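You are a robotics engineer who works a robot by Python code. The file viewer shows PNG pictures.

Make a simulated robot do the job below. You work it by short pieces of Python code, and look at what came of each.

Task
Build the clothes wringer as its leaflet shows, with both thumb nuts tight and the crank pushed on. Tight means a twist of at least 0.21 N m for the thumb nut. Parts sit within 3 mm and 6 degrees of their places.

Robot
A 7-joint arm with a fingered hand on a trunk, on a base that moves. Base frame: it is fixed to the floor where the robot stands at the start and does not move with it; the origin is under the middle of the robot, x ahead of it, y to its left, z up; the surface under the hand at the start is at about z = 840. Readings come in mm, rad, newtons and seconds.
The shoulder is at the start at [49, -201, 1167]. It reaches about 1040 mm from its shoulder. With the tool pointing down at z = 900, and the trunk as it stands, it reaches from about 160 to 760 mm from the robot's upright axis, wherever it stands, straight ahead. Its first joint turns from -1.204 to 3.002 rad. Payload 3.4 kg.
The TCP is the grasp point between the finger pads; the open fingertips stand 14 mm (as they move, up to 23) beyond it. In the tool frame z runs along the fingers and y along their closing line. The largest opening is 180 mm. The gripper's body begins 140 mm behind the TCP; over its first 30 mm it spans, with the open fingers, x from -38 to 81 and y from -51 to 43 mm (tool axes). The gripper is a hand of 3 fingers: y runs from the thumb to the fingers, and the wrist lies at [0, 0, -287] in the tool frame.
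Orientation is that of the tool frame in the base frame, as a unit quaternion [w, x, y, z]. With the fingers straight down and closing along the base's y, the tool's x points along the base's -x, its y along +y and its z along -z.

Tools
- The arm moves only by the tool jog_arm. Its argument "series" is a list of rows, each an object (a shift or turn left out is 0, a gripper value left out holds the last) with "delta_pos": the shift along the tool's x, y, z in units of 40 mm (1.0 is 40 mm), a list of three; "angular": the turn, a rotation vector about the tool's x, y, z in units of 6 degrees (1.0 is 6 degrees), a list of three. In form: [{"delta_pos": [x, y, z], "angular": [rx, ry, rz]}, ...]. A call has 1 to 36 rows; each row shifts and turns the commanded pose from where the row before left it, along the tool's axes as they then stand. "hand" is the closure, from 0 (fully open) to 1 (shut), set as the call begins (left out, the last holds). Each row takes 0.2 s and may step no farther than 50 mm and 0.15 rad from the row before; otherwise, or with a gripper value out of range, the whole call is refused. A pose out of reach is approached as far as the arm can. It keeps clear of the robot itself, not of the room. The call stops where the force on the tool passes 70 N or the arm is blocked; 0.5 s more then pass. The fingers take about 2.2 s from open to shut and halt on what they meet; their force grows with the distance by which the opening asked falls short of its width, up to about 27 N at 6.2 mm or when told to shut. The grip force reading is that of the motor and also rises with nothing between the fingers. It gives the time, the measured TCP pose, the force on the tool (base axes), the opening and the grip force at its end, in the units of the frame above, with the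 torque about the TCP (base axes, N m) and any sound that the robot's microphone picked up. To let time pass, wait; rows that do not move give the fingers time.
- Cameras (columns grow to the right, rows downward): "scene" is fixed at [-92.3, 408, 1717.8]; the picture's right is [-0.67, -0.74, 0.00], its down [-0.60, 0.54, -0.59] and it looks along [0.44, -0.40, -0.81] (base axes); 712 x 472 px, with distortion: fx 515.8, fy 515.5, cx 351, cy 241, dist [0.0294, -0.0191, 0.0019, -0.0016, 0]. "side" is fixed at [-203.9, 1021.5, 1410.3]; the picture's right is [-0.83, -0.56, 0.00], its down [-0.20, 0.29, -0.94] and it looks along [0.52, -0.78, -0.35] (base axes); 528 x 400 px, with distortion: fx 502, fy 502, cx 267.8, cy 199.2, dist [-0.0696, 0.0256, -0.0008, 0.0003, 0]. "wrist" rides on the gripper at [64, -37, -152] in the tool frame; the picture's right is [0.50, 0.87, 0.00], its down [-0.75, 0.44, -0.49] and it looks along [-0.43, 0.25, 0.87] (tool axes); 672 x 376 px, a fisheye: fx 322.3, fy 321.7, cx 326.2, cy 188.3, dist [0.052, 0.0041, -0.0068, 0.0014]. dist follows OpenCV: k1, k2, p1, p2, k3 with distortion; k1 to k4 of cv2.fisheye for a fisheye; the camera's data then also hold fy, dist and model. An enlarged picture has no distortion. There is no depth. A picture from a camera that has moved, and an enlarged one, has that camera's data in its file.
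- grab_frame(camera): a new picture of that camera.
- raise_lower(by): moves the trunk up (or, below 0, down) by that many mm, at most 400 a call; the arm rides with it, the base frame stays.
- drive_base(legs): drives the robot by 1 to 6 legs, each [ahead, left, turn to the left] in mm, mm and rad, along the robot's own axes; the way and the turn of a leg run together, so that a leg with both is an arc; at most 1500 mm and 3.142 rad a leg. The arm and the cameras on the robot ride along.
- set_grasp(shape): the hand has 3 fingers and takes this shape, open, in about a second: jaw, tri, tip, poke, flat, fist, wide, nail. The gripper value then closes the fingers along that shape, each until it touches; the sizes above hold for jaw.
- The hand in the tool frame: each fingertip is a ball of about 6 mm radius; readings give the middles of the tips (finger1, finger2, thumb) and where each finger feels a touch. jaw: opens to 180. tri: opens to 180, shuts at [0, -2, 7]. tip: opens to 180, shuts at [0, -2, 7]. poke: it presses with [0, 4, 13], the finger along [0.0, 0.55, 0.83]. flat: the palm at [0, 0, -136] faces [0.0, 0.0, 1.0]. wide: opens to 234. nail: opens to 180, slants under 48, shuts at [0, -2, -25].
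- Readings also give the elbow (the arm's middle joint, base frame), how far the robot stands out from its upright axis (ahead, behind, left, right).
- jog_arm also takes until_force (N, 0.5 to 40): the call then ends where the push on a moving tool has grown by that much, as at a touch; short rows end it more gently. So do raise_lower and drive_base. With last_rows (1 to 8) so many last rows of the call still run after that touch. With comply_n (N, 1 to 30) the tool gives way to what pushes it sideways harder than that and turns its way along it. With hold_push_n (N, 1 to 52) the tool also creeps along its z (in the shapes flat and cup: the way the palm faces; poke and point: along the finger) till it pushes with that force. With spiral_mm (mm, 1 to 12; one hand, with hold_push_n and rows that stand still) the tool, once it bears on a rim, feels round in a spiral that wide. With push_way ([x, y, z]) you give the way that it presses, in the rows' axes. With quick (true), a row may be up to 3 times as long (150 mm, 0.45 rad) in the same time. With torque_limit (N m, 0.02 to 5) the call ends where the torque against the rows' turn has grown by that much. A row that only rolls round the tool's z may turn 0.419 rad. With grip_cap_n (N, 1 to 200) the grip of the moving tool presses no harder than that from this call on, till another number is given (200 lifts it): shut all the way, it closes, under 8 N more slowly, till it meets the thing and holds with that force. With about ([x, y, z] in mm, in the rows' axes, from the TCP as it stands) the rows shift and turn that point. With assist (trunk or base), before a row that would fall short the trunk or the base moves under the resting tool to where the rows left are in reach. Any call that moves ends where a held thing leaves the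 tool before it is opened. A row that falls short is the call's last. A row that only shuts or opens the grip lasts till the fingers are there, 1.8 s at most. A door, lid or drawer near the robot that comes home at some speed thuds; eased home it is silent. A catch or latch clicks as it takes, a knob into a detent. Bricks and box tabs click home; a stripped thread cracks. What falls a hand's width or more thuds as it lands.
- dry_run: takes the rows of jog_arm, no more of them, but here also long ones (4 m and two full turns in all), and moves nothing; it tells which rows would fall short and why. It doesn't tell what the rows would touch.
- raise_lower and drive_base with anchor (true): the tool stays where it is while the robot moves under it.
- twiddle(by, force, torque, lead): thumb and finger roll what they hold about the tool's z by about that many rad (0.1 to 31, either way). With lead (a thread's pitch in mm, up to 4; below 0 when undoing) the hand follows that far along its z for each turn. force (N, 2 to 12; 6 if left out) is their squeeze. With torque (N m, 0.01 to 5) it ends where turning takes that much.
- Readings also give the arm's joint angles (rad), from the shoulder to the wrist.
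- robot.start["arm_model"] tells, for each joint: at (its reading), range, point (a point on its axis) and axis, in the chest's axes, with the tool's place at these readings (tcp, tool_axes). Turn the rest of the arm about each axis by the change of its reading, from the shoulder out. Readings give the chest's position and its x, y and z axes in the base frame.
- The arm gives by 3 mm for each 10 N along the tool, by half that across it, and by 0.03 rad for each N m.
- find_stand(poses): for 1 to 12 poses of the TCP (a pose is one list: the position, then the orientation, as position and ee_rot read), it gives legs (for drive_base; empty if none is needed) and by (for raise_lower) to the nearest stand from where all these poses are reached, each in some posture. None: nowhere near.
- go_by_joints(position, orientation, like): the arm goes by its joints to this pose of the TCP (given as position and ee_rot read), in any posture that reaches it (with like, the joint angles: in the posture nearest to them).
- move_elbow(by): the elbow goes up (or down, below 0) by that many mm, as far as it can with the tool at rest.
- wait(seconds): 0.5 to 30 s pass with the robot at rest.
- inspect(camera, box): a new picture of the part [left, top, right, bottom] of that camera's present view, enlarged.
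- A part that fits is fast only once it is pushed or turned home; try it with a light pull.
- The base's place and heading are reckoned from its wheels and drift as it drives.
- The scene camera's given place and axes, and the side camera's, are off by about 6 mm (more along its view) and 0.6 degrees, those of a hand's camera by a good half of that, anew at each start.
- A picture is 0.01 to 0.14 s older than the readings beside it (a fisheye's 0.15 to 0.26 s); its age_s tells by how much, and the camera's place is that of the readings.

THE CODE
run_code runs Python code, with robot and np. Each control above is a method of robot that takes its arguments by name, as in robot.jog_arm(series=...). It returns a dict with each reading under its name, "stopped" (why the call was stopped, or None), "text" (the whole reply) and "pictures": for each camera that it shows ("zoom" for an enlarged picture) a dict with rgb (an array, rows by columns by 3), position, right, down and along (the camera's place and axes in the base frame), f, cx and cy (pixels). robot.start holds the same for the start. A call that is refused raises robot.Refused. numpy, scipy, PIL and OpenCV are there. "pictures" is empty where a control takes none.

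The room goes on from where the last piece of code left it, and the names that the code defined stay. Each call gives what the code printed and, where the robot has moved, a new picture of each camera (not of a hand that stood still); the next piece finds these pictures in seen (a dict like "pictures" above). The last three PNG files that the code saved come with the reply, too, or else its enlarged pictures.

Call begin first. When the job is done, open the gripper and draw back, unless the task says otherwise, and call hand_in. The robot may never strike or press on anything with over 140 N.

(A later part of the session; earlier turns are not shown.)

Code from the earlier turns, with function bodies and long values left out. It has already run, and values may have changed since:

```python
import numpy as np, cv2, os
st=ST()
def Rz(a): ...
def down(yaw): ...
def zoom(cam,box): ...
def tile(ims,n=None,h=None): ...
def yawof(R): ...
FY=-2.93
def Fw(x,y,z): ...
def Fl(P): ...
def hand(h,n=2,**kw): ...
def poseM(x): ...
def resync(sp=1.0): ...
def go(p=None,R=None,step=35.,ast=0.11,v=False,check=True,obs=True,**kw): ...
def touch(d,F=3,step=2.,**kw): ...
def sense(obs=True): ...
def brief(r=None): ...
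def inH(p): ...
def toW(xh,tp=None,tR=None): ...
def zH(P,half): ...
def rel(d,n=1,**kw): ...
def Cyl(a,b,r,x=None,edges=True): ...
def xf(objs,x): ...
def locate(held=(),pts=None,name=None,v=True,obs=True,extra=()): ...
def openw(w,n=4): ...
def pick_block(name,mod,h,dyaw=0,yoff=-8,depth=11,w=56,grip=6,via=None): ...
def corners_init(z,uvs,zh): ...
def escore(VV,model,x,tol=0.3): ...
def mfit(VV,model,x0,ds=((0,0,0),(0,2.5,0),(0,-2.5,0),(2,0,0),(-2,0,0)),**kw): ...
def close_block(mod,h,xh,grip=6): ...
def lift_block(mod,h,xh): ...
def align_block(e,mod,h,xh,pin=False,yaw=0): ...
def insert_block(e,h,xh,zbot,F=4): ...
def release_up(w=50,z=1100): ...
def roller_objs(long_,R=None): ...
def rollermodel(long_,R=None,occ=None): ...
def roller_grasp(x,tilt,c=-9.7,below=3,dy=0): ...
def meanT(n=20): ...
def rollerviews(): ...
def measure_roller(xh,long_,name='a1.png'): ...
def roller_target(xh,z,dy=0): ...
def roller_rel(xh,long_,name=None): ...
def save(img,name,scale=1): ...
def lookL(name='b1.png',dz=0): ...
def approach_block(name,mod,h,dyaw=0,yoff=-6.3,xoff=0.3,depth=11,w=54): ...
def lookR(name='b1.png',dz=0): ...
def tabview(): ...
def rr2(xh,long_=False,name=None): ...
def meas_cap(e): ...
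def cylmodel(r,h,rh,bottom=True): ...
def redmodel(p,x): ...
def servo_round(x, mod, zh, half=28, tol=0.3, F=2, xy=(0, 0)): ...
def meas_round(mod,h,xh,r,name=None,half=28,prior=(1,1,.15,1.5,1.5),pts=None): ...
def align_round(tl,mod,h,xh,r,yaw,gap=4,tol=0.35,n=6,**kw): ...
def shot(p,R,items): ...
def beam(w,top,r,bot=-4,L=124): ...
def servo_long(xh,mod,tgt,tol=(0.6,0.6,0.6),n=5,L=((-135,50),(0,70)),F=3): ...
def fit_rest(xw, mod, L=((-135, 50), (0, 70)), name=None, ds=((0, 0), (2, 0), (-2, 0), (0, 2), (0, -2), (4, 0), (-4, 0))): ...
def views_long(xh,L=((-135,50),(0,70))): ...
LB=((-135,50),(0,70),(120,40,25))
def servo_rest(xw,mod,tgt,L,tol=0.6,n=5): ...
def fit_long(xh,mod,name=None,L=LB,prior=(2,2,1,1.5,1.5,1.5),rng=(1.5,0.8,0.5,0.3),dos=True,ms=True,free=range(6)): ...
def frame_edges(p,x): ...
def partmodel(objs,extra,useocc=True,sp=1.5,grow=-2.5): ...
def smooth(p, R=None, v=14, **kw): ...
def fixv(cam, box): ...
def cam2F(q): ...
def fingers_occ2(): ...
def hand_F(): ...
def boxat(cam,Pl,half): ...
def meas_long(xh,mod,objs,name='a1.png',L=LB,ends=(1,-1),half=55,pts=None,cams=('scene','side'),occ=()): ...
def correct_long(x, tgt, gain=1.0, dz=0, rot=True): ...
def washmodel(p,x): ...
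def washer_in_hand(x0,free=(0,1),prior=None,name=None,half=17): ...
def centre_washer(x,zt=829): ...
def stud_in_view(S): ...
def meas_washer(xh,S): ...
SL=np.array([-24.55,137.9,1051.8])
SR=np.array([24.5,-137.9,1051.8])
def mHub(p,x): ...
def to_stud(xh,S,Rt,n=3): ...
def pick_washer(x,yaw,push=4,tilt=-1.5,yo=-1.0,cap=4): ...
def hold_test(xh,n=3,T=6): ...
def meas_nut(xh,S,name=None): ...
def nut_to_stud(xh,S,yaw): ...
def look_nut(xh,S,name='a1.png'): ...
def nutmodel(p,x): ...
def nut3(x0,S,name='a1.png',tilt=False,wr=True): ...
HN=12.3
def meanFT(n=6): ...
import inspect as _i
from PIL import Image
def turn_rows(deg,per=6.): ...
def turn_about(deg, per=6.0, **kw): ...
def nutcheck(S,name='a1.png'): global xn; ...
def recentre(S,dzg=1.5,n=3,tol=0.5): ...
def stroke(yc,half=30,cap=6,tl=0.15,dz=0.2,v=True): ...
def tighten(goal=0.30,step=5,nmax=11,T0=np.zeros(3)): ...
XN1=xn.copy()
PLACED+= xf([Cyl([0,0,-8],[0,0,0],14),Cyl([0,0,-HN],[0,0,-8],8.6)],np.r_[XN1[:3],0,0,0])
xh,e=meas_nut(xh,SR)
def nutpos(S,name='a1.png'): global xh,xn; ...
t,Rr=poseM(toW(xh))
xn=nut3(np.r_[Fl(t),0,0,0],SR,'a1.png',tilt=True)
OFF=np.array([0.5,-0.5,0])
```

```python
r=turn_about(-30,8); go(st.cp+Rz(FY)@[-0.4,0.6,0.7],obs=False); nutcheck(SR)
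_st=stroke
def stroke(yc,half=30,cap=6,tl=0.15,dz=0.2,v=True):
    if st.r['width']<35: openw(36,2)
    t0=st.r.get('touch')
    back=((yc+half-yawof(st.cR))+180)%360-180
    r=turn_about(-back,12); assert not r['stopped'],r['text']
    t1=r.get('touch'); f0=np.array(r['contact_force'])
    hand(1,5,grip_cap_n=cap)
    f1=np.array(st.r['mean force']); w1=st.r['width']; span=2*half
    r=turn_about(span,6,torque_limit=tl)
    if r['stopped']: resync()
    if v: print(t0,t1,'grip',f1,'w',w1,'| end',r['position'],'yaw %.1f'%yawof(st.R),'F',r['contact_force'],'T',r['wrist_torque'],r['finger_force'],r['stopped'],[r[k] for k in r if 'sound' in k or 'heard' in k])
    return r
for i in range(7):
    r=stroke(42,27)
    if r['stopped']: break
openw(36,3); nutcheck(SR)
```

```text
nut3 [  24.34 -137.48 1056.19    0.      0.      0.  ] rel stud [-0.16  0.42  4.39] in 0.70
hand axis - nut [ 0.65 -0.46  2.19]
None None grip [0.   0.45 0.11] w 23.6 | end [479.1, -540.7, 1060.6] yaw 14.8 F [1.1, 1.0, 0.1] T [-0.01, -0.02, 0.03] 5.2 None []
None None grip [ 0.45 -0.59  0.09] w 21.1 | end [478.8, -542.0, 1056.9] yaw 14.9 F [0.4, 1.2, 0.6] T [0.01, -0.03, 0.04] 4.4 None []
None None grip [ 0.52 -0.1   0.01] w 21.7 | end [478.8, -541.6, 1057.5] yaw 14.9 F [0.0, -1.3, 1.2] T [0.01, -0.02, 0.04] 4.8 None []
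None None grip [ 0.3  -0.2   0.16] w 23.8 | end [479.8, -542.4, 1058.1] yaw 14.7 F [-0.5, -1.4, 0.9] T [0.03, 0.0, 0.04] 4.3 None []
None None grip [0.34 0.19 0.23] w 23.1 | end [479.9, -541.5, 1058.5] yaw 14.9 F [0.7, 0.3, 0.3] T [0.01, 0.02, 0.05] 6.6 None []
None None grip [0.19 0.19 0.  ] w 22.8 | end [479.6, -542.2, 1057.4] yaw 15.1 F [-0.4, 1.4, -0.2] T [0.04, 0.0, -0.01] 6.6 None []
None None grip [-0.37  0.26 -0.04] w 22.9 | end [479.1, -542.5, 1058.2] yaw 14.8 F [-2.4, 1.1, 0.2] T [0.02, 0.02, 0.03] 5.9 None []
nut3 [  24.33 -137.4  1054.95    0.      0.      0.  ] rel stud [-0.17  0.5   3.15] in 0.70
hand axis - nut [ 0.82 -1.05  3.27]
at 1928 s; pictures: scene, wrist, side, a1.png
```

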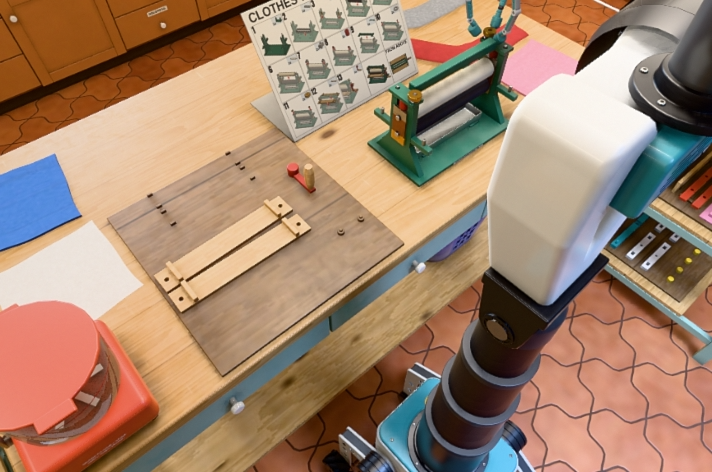

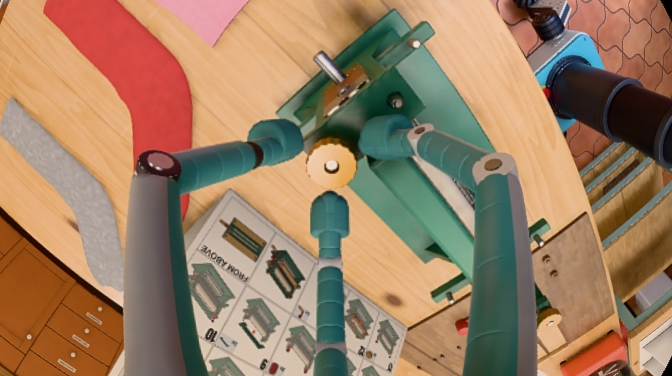

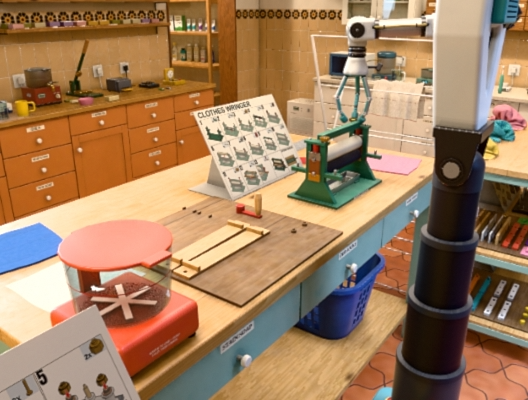

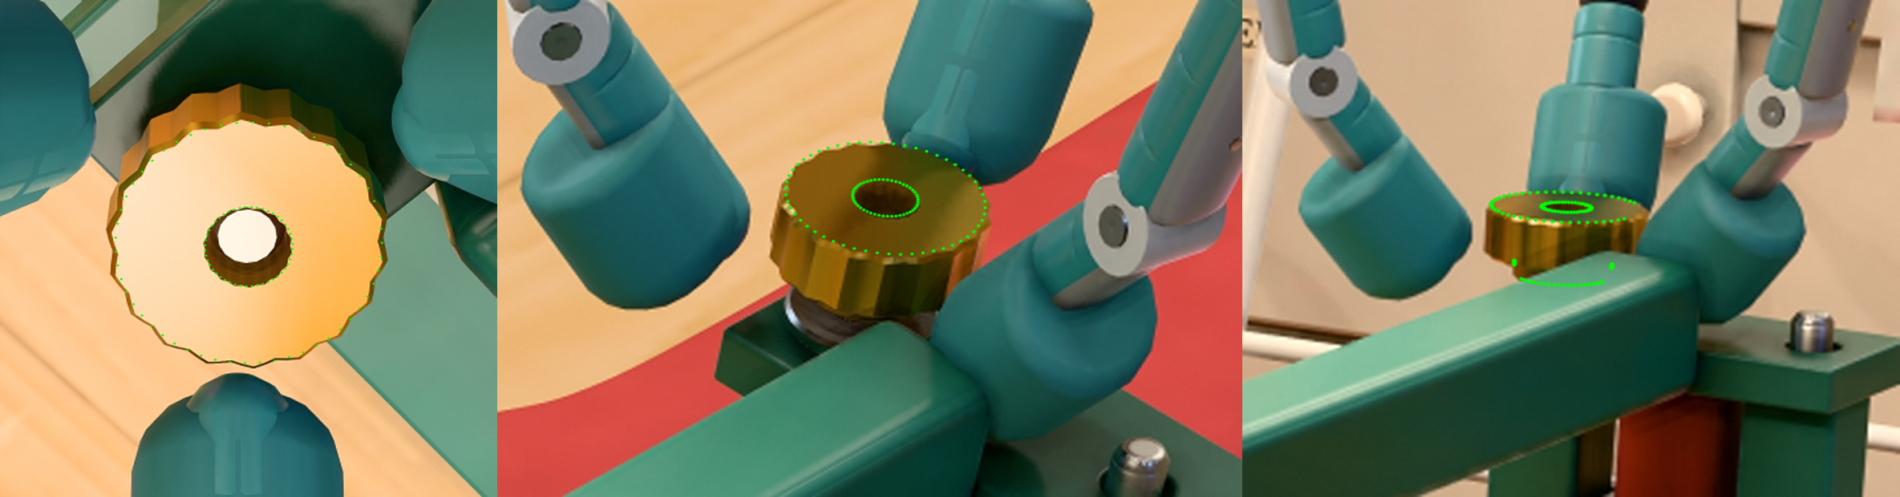

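```python
done=False
for b in range(4):
    go(st.cp-Rz(FY)@np.r_[st.off[:2]*0.6,st.off[2]-2.0],obs=False)
    for i in range(6):
        r=stroke(42,27,tl=0.12,v=(b>=2))
        if r['stopped'] or (r['wrist_torque'][2]>0.075 and meanFT(4)[1][2]>0.06): done=True; break
    if done: print(meanFT(4))
    openw(36,3); nutcheck(SR)
    if done: break
```

```text
nut3 [  24.29 -137.46 1053.87    0.      0.      0.  ] rel stud [-0.21  0.44  2.07] in 0.72
hand axis - nut [ 0.25 -0.35  3.16]
nut3 [  24.41 -137.39 1052.8     0.      0.      0.  ] rel stud [-0.09  0.51  1.  ] in 0.72
hand axis - nut [-0.31  0.73  3.22]
None None grip [-0.01 -0.39  0.11] w 22.1 | end [477.3, -540.9, 1055.3] yaw 14.9 F [-0.5, 1.6, 0.2] T [0.02, -0.01, 0.03] 4.3 None []
None None grip [ 0.31 -0.26 -0.16] w 24.6 | end [479.1, -541.7, 1054.9] yaw 14.9 F [0.3, 0.4, 0.4] T [-0.01, 0.0, 0.03] 5.6 None []
None None grip [0.44 0.23 0.09] w 25.7 | end [478.2, -541.9, 1055.0] yaw 14.8 F [-0.6, -0.8, -0.2] T [-0.06, 0.01, 0.04] 5.8 None []
None None grip [ 0.61  0.27 -0.05] w 25.4 | end [479.7, -541.5, 1055.6] yaw 14.9 F [1.6, 0.3, 0.3] T [0.0, -0.01, 0.02] 4.0 None []
None None grip [0.17 0.27 0.17] w 23.5 | end [479.0, -540.2, 1055.0] yaw 14.9 F [2.0, 0.2, 0.3] T [-0.01, -0.01, 0.03] 5.9 None []
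None None grip [-0.3   0.34  0.1 ] w 24.7 | end [480.1, -541.5, 1054.6] yaw 15.1 F [-0.6, 0.0, 0.7] T [0.0, 0.03, 0.04] 6.7 None []
nut3 [  24.02 -137.29 1051.7     0.      0.      0.  ] rel stud [-0.48  0.61 -0.1 ] in 0.65
hand axis - nut [ 0.22 -0.19  3.32]
None None grip [ 0.48 -0.22 -0.01] w 21.8 | end [479.0, -541.2, 1053.4] yaw 15.1 F [1.3, 0.2, -0.4] T [-0.01, 0.01, 0.11] 5.7 None []
(array([0.48, 0.47, 0.14]), array([ 0.01, -0.01,  0.08]))
nut3 [  24.22 -137.4  1051.54    0.      0.      0.  ] rel stud [-0.28  0.5  -0.26] in 0.68
hand axis - nut [0.74 0.06 1.37]
at 2069 s; pictures: scene, wrist, side, a1.png
```

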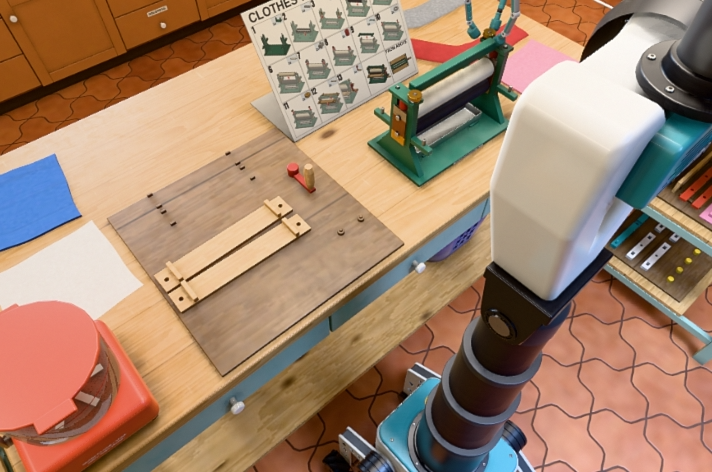

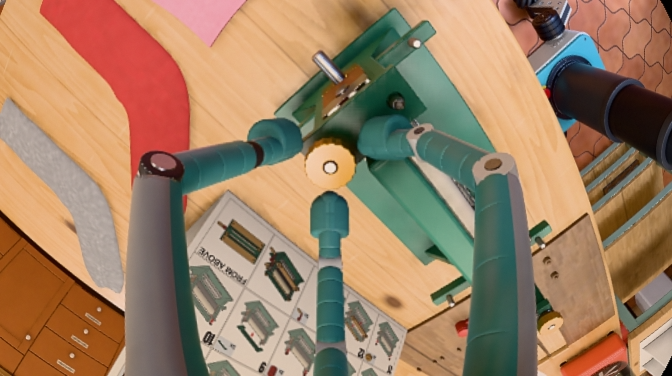

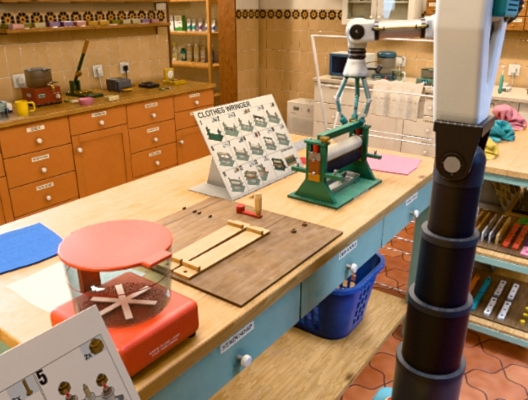

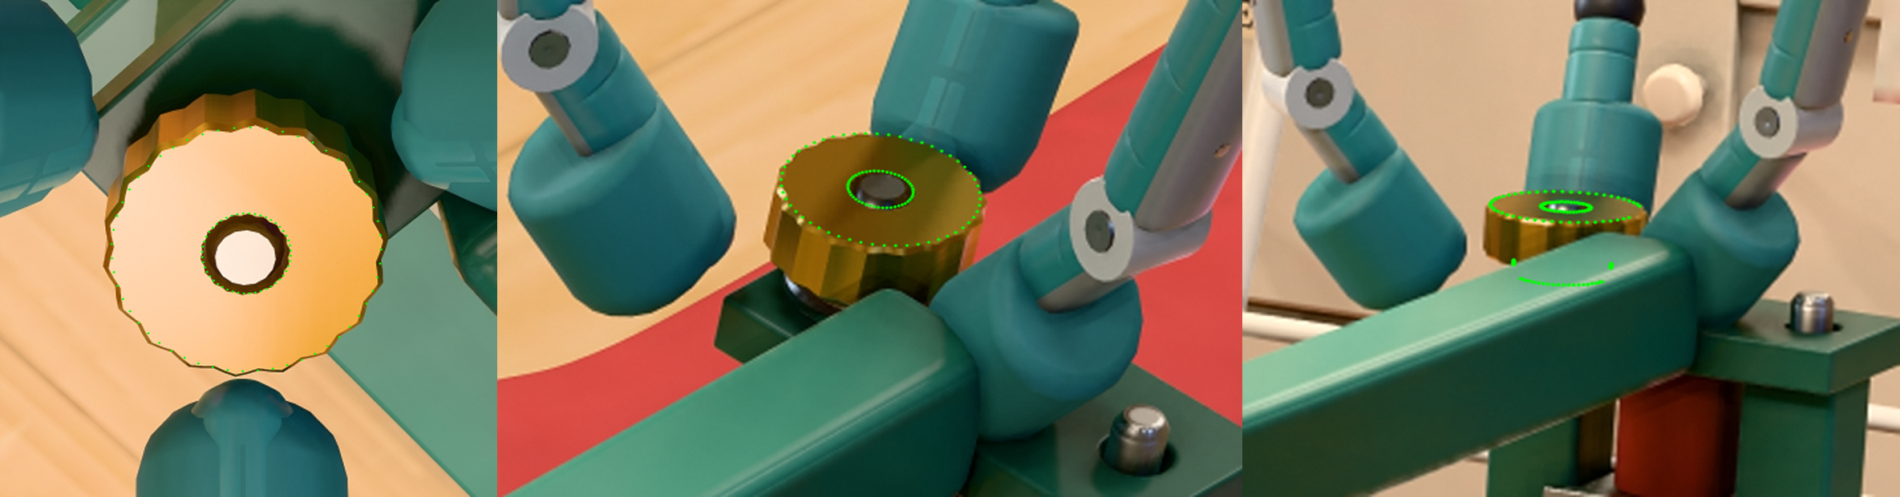

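```python
def tighten(goal=0.30,step=5,nmax=11,T0=np.zeros(3)):
    for i in range(nmax):
        r=turn_about(step,2.5,torque_limit=0.3); F,T=meanFT(5)
        print(i,'yaw %.1f'%yawof(st.R),'T',np.round(T-T0,3).tolist(),'F',F,'w',st.r['width'],st.r['finger_force'],st.r['touch'],r['stopped'],[r[k] for k in r if 'sound' in k or 'heard' in k])
        if r['stopped']: resync()
        if abs(T[2]-T0[2])>goal or r['stopped']: return True
    return False
go(st.cp+Rz(FY)@[-0.4,0,0.5],obs=False)
for k in range(3):
    if st.r['width']<35: openw(36,4)
    r=turn_about(-(68-yawof(st.cR)),12); assert not r['stopped']
    F0,T0=meanFT(8); print('zero',F0,np.round(T0,3).tolist())
    hand(1,7,grip_cap_n=24); F1,T1=meanFT(3); print('grip',F1,T1,st.r['width'],st.r['finger_force'])
    if tighten(0.315,T0=T0,nmax=10): break
print('final',np.round(meanFT(10)[1]-T0,3).tolist()); print(st.r['text'])
```

```text
zero [0.03 0.04 0.02] [-0.0, -0.008, -0.01]
grip [ 0.98  0.21 -0.18] [ 0.02 -0.02 -0.02] 21.9 23.9
0 yaw 62.9 T [0.014, 0.002, 0.074] F [-1.1   2.3  -0.18] w 22.7 23.9 [[12.0, 5.5, 5.7], [-11.1, 5.8, 6.8], [0.1, -15.2, 7.1]] None []
1 yaw 58.2 T [0.012, 0.022, 0.1] F [-1.5   2.24  0.07] w 22.6 23.8 [[12.3, 4.8, 6.0], [-11.7, 5.1, 7.3], [-0.3, -15.0, 7.2]] None []
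2 yaw 53.1 T [0.012, 0.004, 0.116] F [-2.09  2.66 -0.13] w 22.4 24.3 [[11.4, 5.0, 6.4], [-11.6, 4.3, 7.2], [0.1, -15.2, 7.0]] None []
3 yaw 48.3 T [-0.01, 0.003, 0.152] F [-1.85  2.46  0.  ] w 22.6 24.2 [[11.4, 5.1, 6.2], [-12.1, 4.1, 7.1], [0.3, -15.3, 6.5]] None []
4 yaw 43.3 T [0.004, 0.014, 0.152] F [-1.74  2.42  0.05] w 22.6 24.0 [[12.0, 4.1, 5.9], [-11.2, 4.5, 6.6], [-0.1, -14.6, 7.1]] None []
5 yaw 38.4 T [0.022, 0.006, 0.174] F [-1.84  4.4   0.06] w 22.6 23.9 [[12.4, 4.2, 5.3], [-11.3, 4.0, 7.6], [-0.1, -14.9, 7.4]] None []
6 yaw 33.4 T [0.006, -0.012, 0.182] F [-0.21  3.95 -0.05] w 22.6 24.0 [[11.9, 5.2, 5.6], [-12.7, 3.6, 6.9], [-0.5, -14.9, 7.0]] None []
7 yaw 28.4 T [0.004, -0.004, 0.206] F [ 0.28  3.92 -0.1 ] w 22.6 24.1 [[12.0, 4.3, 6.1], [-11.1, 3.4, 6.7], [-0.5, -15.1, 6.6]] None []
8 yaw 23.2 T [-0.01, -0.0, 0.218] F [ 0.05  3.91 -0.09] w 22.6 24.1 [[12.2, 4.0, 5.8], [-11.6, 4.7, 6.1], [0.1, -15.3, 7.1]] None []
9 yaw 18.5 T [-0.006, -0.019, 0.214] F [ 0.25  4.15 -0.11] w 22.5 23.6 [[11.9, 3.7, 6.3], [-11.5, 3.6, 7.1], [0.6, -14.8, 6.8]] None []
zero [-0.22  0.05 -0.02] [0.002, -0.006, -0.004]
grip [0.16 0.51 0.11] [ 0.02 -0.   -0.04] 24.9 23.8
0 yaw 63.0 T [-0.002, 0.002, 0.088] F [-0.06  2.13  0.16] w 24.8 23.8 [[12.2, 4.3, 5.8], [-11.0, 4.8, 6.2], [1.1, -14.9, 6.5]] None []
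1 yaw 58.7 T [0.016, 0.004, 0.23] F [-1.79  2.92  0.06] w 24.7 24.1 [[12.4, 5.2, 5.6], [-11.6, 5.1, 6.0], [-0.5, -14.9, 5.8]] None []
2 yaw 53.5 T [-0.008, -0.014, 0.276] F [-1.31  2.79  0.04] w 24.5 23.6 [[11.7, 5.4, 6.0], [-10.8, 4.5, 6.2], [0.4, -14.2, 6.5]] None []
3 yaw 48.4 T [-0.0, -0.026, 0.272] F [-1.36  2.66  0.08] w 24.7 23.9 [[12.5, 4.0, 5.1], [-12.0, 4.9, 6.0], [-0.1, -14.4, 6.9]] None []
4 yaw 43.7 T [-0.006, -0.024, 0.296] F [-1.23  2.75  0.05] w 24.9 23.8 [[12.0, 4.0, 5.8], [-11.2, 5.1, 6.9], [0.3, -16.7, 7.2]] None []
5 yaw 38.5 T [-0.002, -0.004, 0.304] F [-1.03  2.79  0.06] w 25.1 24.4 [[12.1, 4.0, 5.4], [-11.8, 4.8, 5.3], [0.1, -16.0, 7.0]] None []
6 yaw 33.7 T [0.012, -0.008, 0.336] F [-1.8   3.83  0.07] w 25.0 23.5 [[12.1, 4.1, 5.6], [-10.4, 5.0, 6.7], [0.6, -14.4, 7.3]] None []
final [0.012, -0.002, 0.322]
clock: 2154.0
position: [479.1, -539.1, 1055.4]
ee_rot: [0.001, -0.29, 0.957, 0.001]
contact_force: [-1.8, 3.5, 0.1]
mean force: [-1.78, 3.58, 0.35]
wrist_torque: [0.02, -0.02, 0.3]
width: 25.0
finger_force: 24.2
shape: tip
fingertips: [[14.3, 5.9, 5.8], [-12.8, 6.9, 6.6], [-0.2, -18.0, 6.6]]
touch: [[11.7, 3.9, 6.0], [-10.7, 4.3, 6.0], [0.7, -15.3, 6.8]]
joint angles: [0.932, 1.381, -1.038, 1.787, 1.435, -1.499, -1.778]
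elbow: [110.8, -577.4, 1377.1]
trunk travel left (down, up): [-527.0, 15.0]
robot x, y, heading: [-1.5, -2.5, 0.001]
stands out: [526.0, 256.0, 239.0, 653.0]
chest position: [3.6, -6.6, 1420.9]
chest axes: [[1.0, 0.0, -0.002], [0.0, 1.0, 0.0056], [0.002, -0.0056, 1.0]]
at 2154 s; pictures: scene, wrist, side
```

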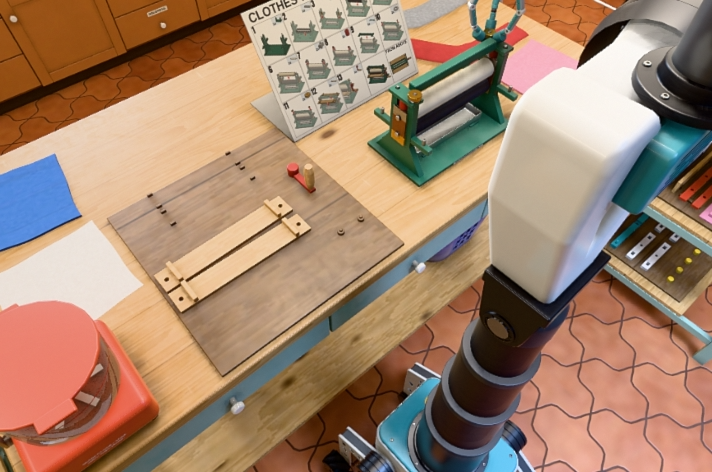

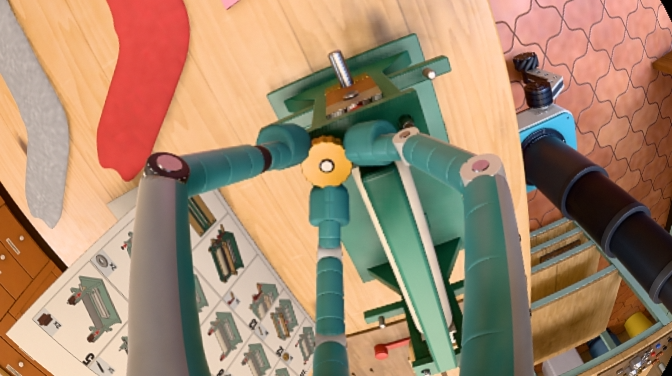

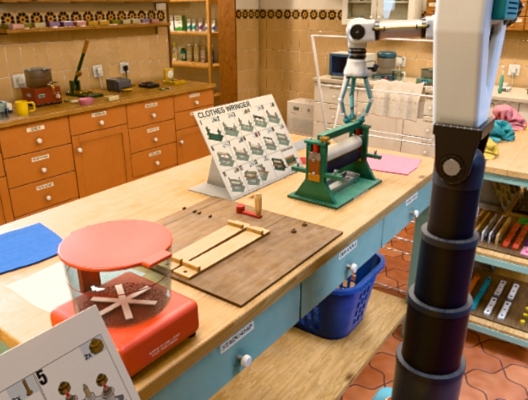

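```python
openw(38,4); nutcheck(SR); XN2=xn.copy(); resync()
r=touch([0,0,25],4,5); assert not r['stopped']; go([st.cp[0],st.cp[1],1110],step=20)
PLACED+= xf([Cyl([0,0,-8],[0,0,0],14),Cyl([0,0,-HN],[0,0,-8],8.6)],np.r_[XN2[:3],0,0,0])
R=down(108); p=Fw(*XN1[:3])-R@OFF
go([460,-400,1110],down(70),step=25); go([p[0],p[1],1110],R,step=25); openw(42,2); go([p[0],p[1],1072],step=12)
xn=XN1.copy(); nutcheck(SL); go(st.cp-Rz(FY)@np.r_[st.off[:2],0],obs=False)
r=touch([0,0,-(st.off[2]-2.2)],2.5,2); assert not r['stopped'],r['text']
nutcheck(SL); brief()
```

```text
nut3 [  24.61 -137.27 1051.35    0.      0.      0.  ] rel stud [ 0.11  0.63 -0.45] in 0.56
hand axis - nut [-0.95  0.81  1.87]
nut3 [ -25.72  137.96 1051.45    0.      0.      0.  ] rel stud [-1.17  0.06 -0.35] in 0.57
hand axis - nut [ 0.95 -0.59 21.02]
nut3 [ -25.24  137.5  1050.89    0.      0.      0.  ] rel stud [-0.69 -0.4  -0.91] in 0.57
hand axis - nut [-0.4   1.07  2.39]
t 2169.6 pos [443.2, -262.3, 1053.4] cp [ 442.91 -263.23 1053.6 ] yaw 108.0 z [-0.004, -0.005, -1.0] F [-0.12, -0.05, 0.07] T [0.01, -0.03, -0.01] w 43.6 g 0.0 stop  {}
at 2170 s; pictures: scene, wrist, side, a1.png
```

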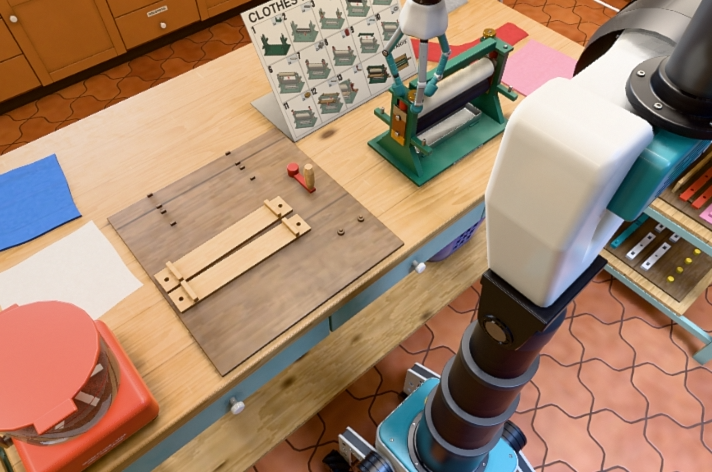

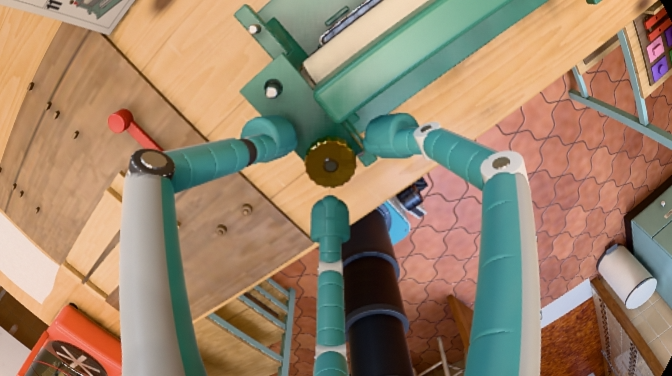

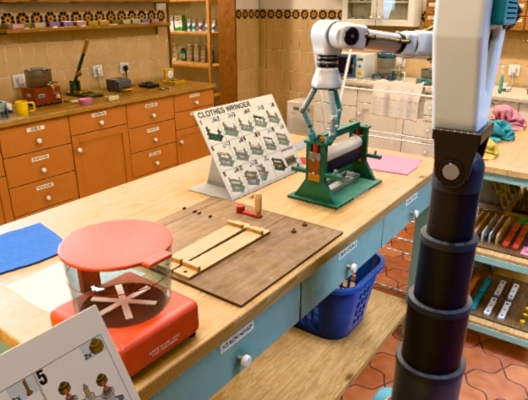

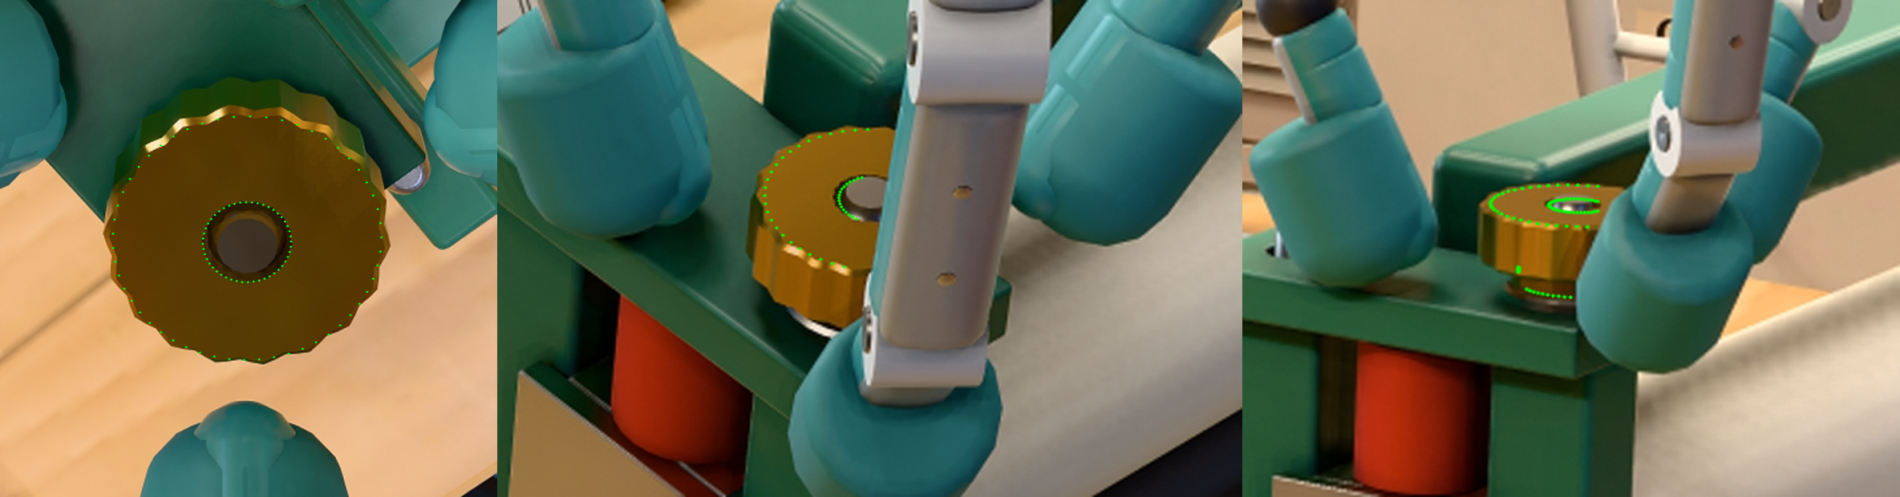

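```python
F0,T0=meanFT(6); hand(1,8,grip_cap_n=24); meanFT(1)
tighten(0.275,step=4,T0=T0,nmax=6); print('final',np.round(meanFT(8)[1]-T0,3).tolist())
openw(40,4); resync(); r=touch([0,0,25],4,5); assert not r['stopped']; go([st.cp[0],st.cp[1],1110],step=20)
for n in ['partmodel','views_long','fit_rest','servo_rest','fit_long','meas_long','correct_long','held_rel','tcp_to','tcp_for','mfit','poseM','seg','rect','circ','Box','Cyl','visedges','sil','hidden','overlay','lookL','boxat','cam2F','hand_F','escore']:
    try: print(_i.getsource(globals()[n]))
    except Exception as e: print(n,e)
print(LB)
```

```text
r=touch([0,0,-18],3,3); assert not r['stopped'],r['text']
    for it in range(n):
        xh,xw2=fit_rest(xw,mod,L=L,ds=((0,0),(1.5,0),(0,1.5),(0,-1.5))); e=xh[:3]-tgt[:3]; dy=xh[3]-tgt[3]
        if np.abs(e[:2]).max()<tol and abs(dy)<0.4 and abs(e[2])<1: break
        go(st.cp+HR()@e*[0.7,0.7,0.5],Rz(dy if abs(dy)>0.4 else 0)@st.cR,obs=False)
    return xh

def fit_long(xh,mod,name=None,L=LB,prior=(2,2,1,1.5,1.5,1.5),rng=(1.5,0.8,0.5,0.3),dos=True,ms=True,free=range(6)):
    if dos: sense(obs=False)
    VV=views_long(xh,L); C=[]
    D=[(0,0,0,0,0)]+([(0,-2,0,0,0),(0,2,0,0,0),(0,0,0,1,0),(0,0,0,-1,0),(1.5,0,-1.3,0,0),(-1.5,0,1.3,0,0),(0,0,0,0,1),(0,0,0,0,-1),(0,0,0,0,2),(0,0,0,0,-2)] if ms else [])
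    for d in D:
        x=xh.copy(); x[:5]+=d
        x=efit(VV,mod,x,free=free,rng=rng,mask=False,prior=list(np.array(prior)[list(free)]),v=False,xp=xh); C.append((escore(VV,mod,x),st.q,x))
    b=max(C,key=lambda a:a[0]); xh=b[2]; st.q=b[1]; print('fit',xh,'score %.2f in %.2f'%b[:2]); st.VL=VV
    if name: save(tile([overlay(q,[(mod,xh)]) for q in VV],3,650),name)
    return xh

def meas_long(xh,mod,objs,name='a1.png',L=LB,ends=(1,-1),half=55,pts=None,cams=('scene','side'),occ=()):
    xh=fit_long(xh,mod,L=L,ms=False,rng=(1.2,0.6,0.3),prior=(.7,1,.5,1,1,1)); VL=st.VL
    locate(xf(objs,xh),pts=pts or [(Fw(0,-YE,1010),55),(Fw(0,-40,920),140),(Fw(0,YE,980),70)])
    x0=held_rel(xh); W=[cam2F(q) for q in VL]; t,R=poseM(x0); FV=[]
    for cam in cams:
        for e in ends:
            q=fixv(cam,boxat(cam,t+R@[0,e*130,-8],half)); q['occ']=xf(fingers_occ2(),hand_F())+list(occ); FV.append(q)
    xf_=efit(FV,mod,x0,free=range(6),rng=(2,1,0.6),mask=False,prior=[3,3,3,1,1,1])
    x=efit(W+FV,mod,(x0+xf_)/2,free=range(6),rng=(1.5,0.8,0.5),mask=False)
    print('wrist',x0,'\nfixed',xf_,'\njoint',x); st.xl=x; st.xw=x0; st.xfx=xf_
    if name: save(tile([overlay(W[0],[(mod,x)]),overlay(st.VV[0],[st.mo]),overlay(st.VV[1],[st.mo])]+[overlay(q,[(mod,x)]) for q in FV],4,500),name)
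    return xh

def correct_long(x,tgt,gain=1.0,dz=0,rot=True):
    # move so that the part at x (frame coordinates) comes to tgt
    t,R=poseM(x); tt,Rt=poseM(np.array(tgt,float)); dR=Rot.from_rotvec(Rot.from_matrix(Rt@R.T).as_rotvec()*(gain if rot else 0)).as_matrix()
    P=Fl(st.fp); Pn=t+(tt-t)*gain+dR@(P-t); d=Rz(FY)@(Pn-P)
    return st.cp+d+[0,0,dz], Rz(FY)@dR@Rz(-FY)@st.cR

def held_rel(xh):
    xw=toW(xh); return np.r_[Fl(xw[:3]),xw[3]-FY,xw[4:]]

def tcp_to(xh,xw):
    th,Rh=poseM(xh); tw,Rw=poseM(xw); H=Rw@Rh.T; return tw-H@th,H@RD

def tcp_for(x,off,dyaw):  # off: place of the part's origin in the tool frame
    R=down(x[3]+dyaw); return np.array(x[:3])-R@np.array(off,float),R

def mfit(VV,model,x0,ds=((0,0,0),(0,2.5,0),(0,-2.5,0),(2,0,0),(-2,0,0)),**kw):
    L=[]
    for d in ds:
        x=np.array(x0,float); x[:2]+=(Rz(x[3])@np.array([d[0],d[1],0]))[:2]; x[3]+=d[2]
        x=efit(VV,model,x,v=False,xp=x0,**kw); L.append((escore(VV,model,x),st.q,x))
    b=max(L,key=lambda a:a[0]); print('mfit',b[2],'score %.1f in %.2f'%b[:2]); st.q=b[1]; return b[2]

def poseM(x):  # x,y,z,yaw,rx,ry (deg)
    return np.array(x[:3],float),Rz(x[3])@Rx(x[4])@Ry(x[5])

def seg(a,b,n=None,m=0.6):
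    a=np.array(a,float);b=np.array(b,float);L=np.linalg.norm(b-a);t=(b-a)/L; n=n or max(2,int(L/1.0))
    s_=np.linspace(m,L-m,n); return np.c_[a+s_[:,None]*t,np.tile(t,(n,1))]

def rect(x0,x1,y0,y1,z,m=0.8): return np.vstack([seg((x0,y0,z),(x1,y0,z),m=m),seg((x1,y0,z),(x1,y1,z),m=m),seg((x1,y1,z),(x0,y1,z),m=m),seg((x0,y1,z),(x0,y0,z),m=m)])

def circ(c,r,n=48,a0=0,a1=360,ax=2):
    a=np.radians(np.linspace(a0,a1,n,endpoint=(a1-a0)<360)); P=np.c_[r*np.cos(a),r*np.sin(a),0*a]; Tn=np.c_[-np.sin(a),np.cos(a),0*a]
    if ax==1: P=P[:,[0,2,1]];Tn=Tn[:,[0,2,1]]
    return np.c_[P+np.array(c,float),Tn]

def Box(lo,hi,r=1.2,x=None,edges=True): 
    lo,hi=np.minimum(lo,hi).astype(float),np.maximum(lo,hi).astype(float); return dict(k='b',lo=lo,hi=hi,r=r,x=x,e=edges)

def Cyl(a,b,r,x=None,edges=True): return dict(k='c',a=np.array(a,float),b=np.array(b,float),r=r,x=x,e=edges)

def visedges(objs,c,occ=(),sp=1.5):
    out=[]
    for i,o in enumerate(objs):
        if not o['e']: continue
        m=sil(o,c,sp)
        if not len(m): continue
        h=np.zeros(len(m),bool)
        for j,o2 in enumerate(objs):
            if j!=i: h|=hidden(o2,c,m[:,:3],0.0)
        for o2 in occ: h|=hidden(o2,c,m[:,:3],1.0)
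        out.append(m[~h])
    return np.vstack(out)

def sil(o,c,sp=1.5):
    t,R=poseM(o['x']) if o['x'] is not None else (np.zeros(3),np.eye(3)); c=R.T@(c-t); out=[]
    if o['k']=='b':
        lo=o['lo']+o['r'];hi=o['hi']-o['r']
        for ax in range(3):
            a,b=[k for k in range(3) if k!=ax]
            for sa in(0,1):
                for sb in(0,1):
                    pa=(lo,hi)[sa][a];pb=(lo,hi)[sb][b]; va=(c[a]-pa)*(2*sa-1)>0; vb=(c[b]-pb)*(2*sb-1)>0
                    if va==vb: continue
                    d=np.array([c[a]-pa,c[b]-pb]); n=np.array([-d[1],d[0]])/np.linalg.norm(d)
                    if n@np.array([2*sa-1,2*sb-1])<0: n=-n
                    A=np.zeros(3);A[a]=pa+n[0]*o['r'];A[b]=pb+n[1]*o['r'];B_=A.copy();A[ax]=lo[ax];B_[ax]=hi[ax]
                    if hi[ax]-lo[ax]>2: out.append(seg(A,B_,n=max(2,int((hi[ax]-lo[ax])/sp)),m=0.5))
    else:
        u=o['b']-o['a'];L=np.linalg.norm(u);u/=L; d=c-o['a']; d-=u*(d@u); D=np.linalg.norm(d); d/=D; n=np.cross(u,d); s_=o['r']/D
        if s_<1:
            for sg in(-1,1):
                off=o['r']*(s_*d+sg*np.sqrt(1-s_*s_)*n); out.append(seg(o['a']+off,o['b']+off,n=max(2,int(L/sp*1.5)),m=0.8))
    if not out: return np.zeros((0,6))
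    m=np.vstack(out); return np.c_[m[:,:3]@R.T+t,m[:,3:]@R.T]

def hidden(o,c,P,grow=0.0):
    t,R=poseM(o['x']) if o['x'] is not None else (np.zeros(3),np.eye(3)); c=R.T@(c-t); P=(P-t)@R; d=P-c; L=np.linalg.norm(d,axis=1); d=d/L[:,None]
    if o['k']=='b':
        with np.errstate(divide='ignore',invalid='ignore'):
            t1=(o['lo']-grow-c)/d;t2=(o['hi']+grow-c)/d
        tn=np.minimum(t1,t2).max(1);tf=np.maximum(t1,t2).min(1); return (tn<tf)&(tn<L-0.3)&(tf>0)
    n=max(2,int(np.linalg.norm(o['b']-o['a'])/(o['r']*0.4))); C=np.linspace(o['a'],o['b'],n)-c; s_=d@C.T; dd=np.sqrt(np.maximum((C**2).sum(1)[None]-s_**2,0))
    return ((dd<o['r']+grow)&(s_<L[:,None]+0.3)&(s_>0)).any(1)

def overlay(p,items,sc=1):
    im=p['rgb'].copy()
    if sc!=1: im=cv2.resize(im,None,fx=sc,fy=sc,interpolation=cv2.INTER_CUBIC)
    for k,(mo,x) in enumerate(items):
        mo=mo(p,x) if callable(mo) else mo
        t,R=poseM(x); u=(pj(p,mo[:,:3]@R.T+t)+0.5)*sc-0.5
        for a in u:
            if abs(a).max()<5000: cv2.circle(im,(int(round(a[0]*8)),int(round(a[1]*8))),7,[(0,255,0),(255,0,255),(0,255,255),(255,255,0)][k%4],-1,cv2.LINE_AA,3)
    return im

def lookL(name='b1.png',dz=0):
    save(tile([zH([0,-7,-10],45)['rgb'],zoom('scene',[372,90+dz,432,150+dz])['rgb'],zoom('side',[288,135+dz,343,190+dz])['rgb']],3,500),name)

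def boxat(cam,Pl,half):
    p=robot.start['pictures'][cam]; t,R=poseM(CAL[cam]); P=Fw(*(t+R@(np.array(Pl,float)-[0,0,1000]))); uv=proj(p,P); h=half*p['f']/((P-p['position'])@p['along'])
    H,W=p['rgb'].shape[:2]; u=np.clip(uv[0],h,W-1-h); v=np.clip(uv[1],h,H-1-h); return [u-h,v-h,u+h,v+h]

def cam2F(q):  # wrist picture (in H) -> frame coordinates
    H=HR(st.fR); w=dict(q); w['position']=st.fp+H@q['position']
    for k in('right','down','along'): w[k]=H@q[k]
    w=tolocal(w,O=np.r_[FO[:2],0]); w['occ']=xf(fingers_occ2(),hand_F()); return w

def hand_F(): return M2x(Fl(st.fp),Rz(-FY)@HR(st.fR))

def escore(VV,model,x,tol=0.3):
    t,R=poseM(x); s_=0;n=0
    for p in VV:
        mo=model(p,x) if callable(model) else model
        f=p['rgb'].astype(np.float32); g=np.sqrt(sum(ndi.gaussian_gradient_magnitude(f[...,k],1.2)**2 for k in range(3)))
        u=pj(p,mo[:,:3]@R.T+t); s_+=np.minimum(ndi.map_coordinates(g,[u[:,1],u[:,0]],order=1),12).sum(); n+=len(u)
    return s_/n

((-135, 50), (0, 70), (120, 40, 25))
at 2198 s; pictures: scene, wrist, side
```

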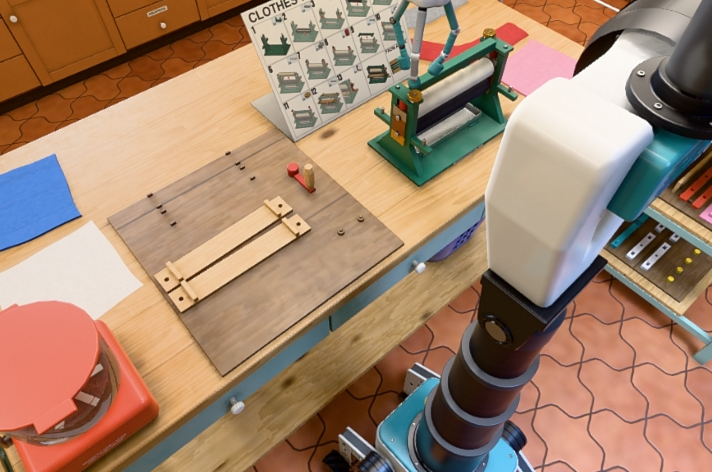

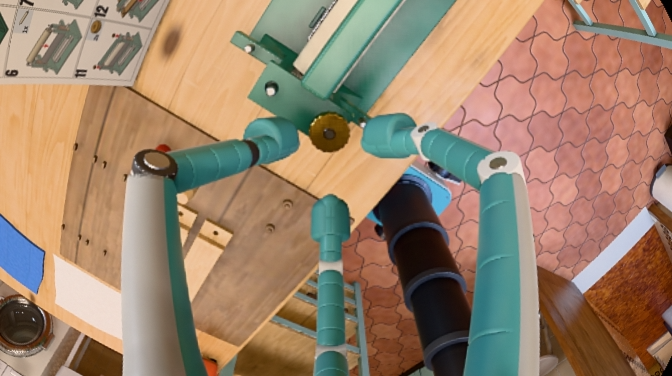

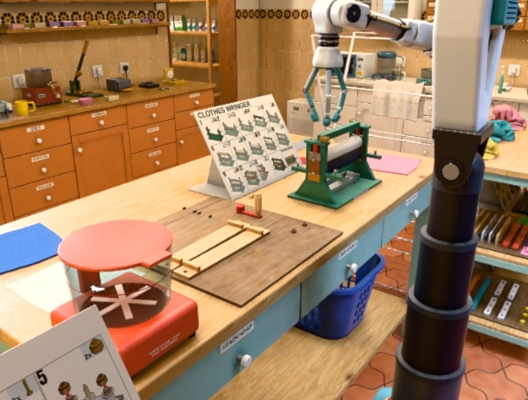

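```python
print('yaw now',yawof(st.cR),'steps',(108-yawof(st.cR))/4)
import os; print([f for f in os.listdir('.') if f.endswith('png')])
a=zoom('scene',[140,185,320,320]); save(a['rgb'],'a1.png')
```

```text
yaw now 91.98671750928575 steps 4.003320622678562
['a1.png', 'h_nail.png', 'a3.png', 'a2.png', 'h_jaw.png', 'a0.png', 'b2.png', 'h_tip.png', 'b1.png']
at 2198 s; pictures: a1.png
```

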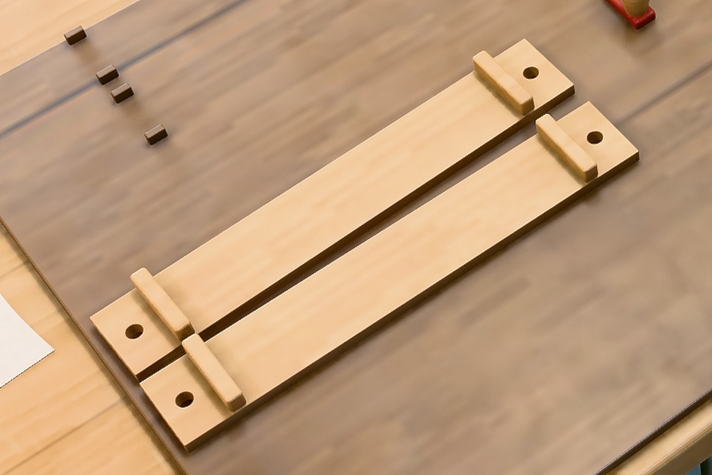

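View h_jaw.png

```text
The path h_jaw.png is not an absolute path, it should start with `/`. Maybe you meant /h_jaw.png?
```

```python
import os; print(os.getcwd())
go([540,-215,1110],down(40),step=25); sense()
save(st.w['rgb'],'a0.png')
tile_=[zoom('scene',[280,95,345,140])['rgb'],zoom('scene',[315,75,380,120])['rgb'],zoom('scene',[355,45,420,90])['rgb']]
save(tile(tile_,3,640),'a1.png')
save(tile([np.array(Image.open(f).convert('RGB')) for f in('h_jaw.png','h_tip.png')],1,1600),'a2.png')
```

```text
/workdir/runs/start0
at 2202 s; pictures: scene, wrist, side, a0.png, a1.png, a2.png
```

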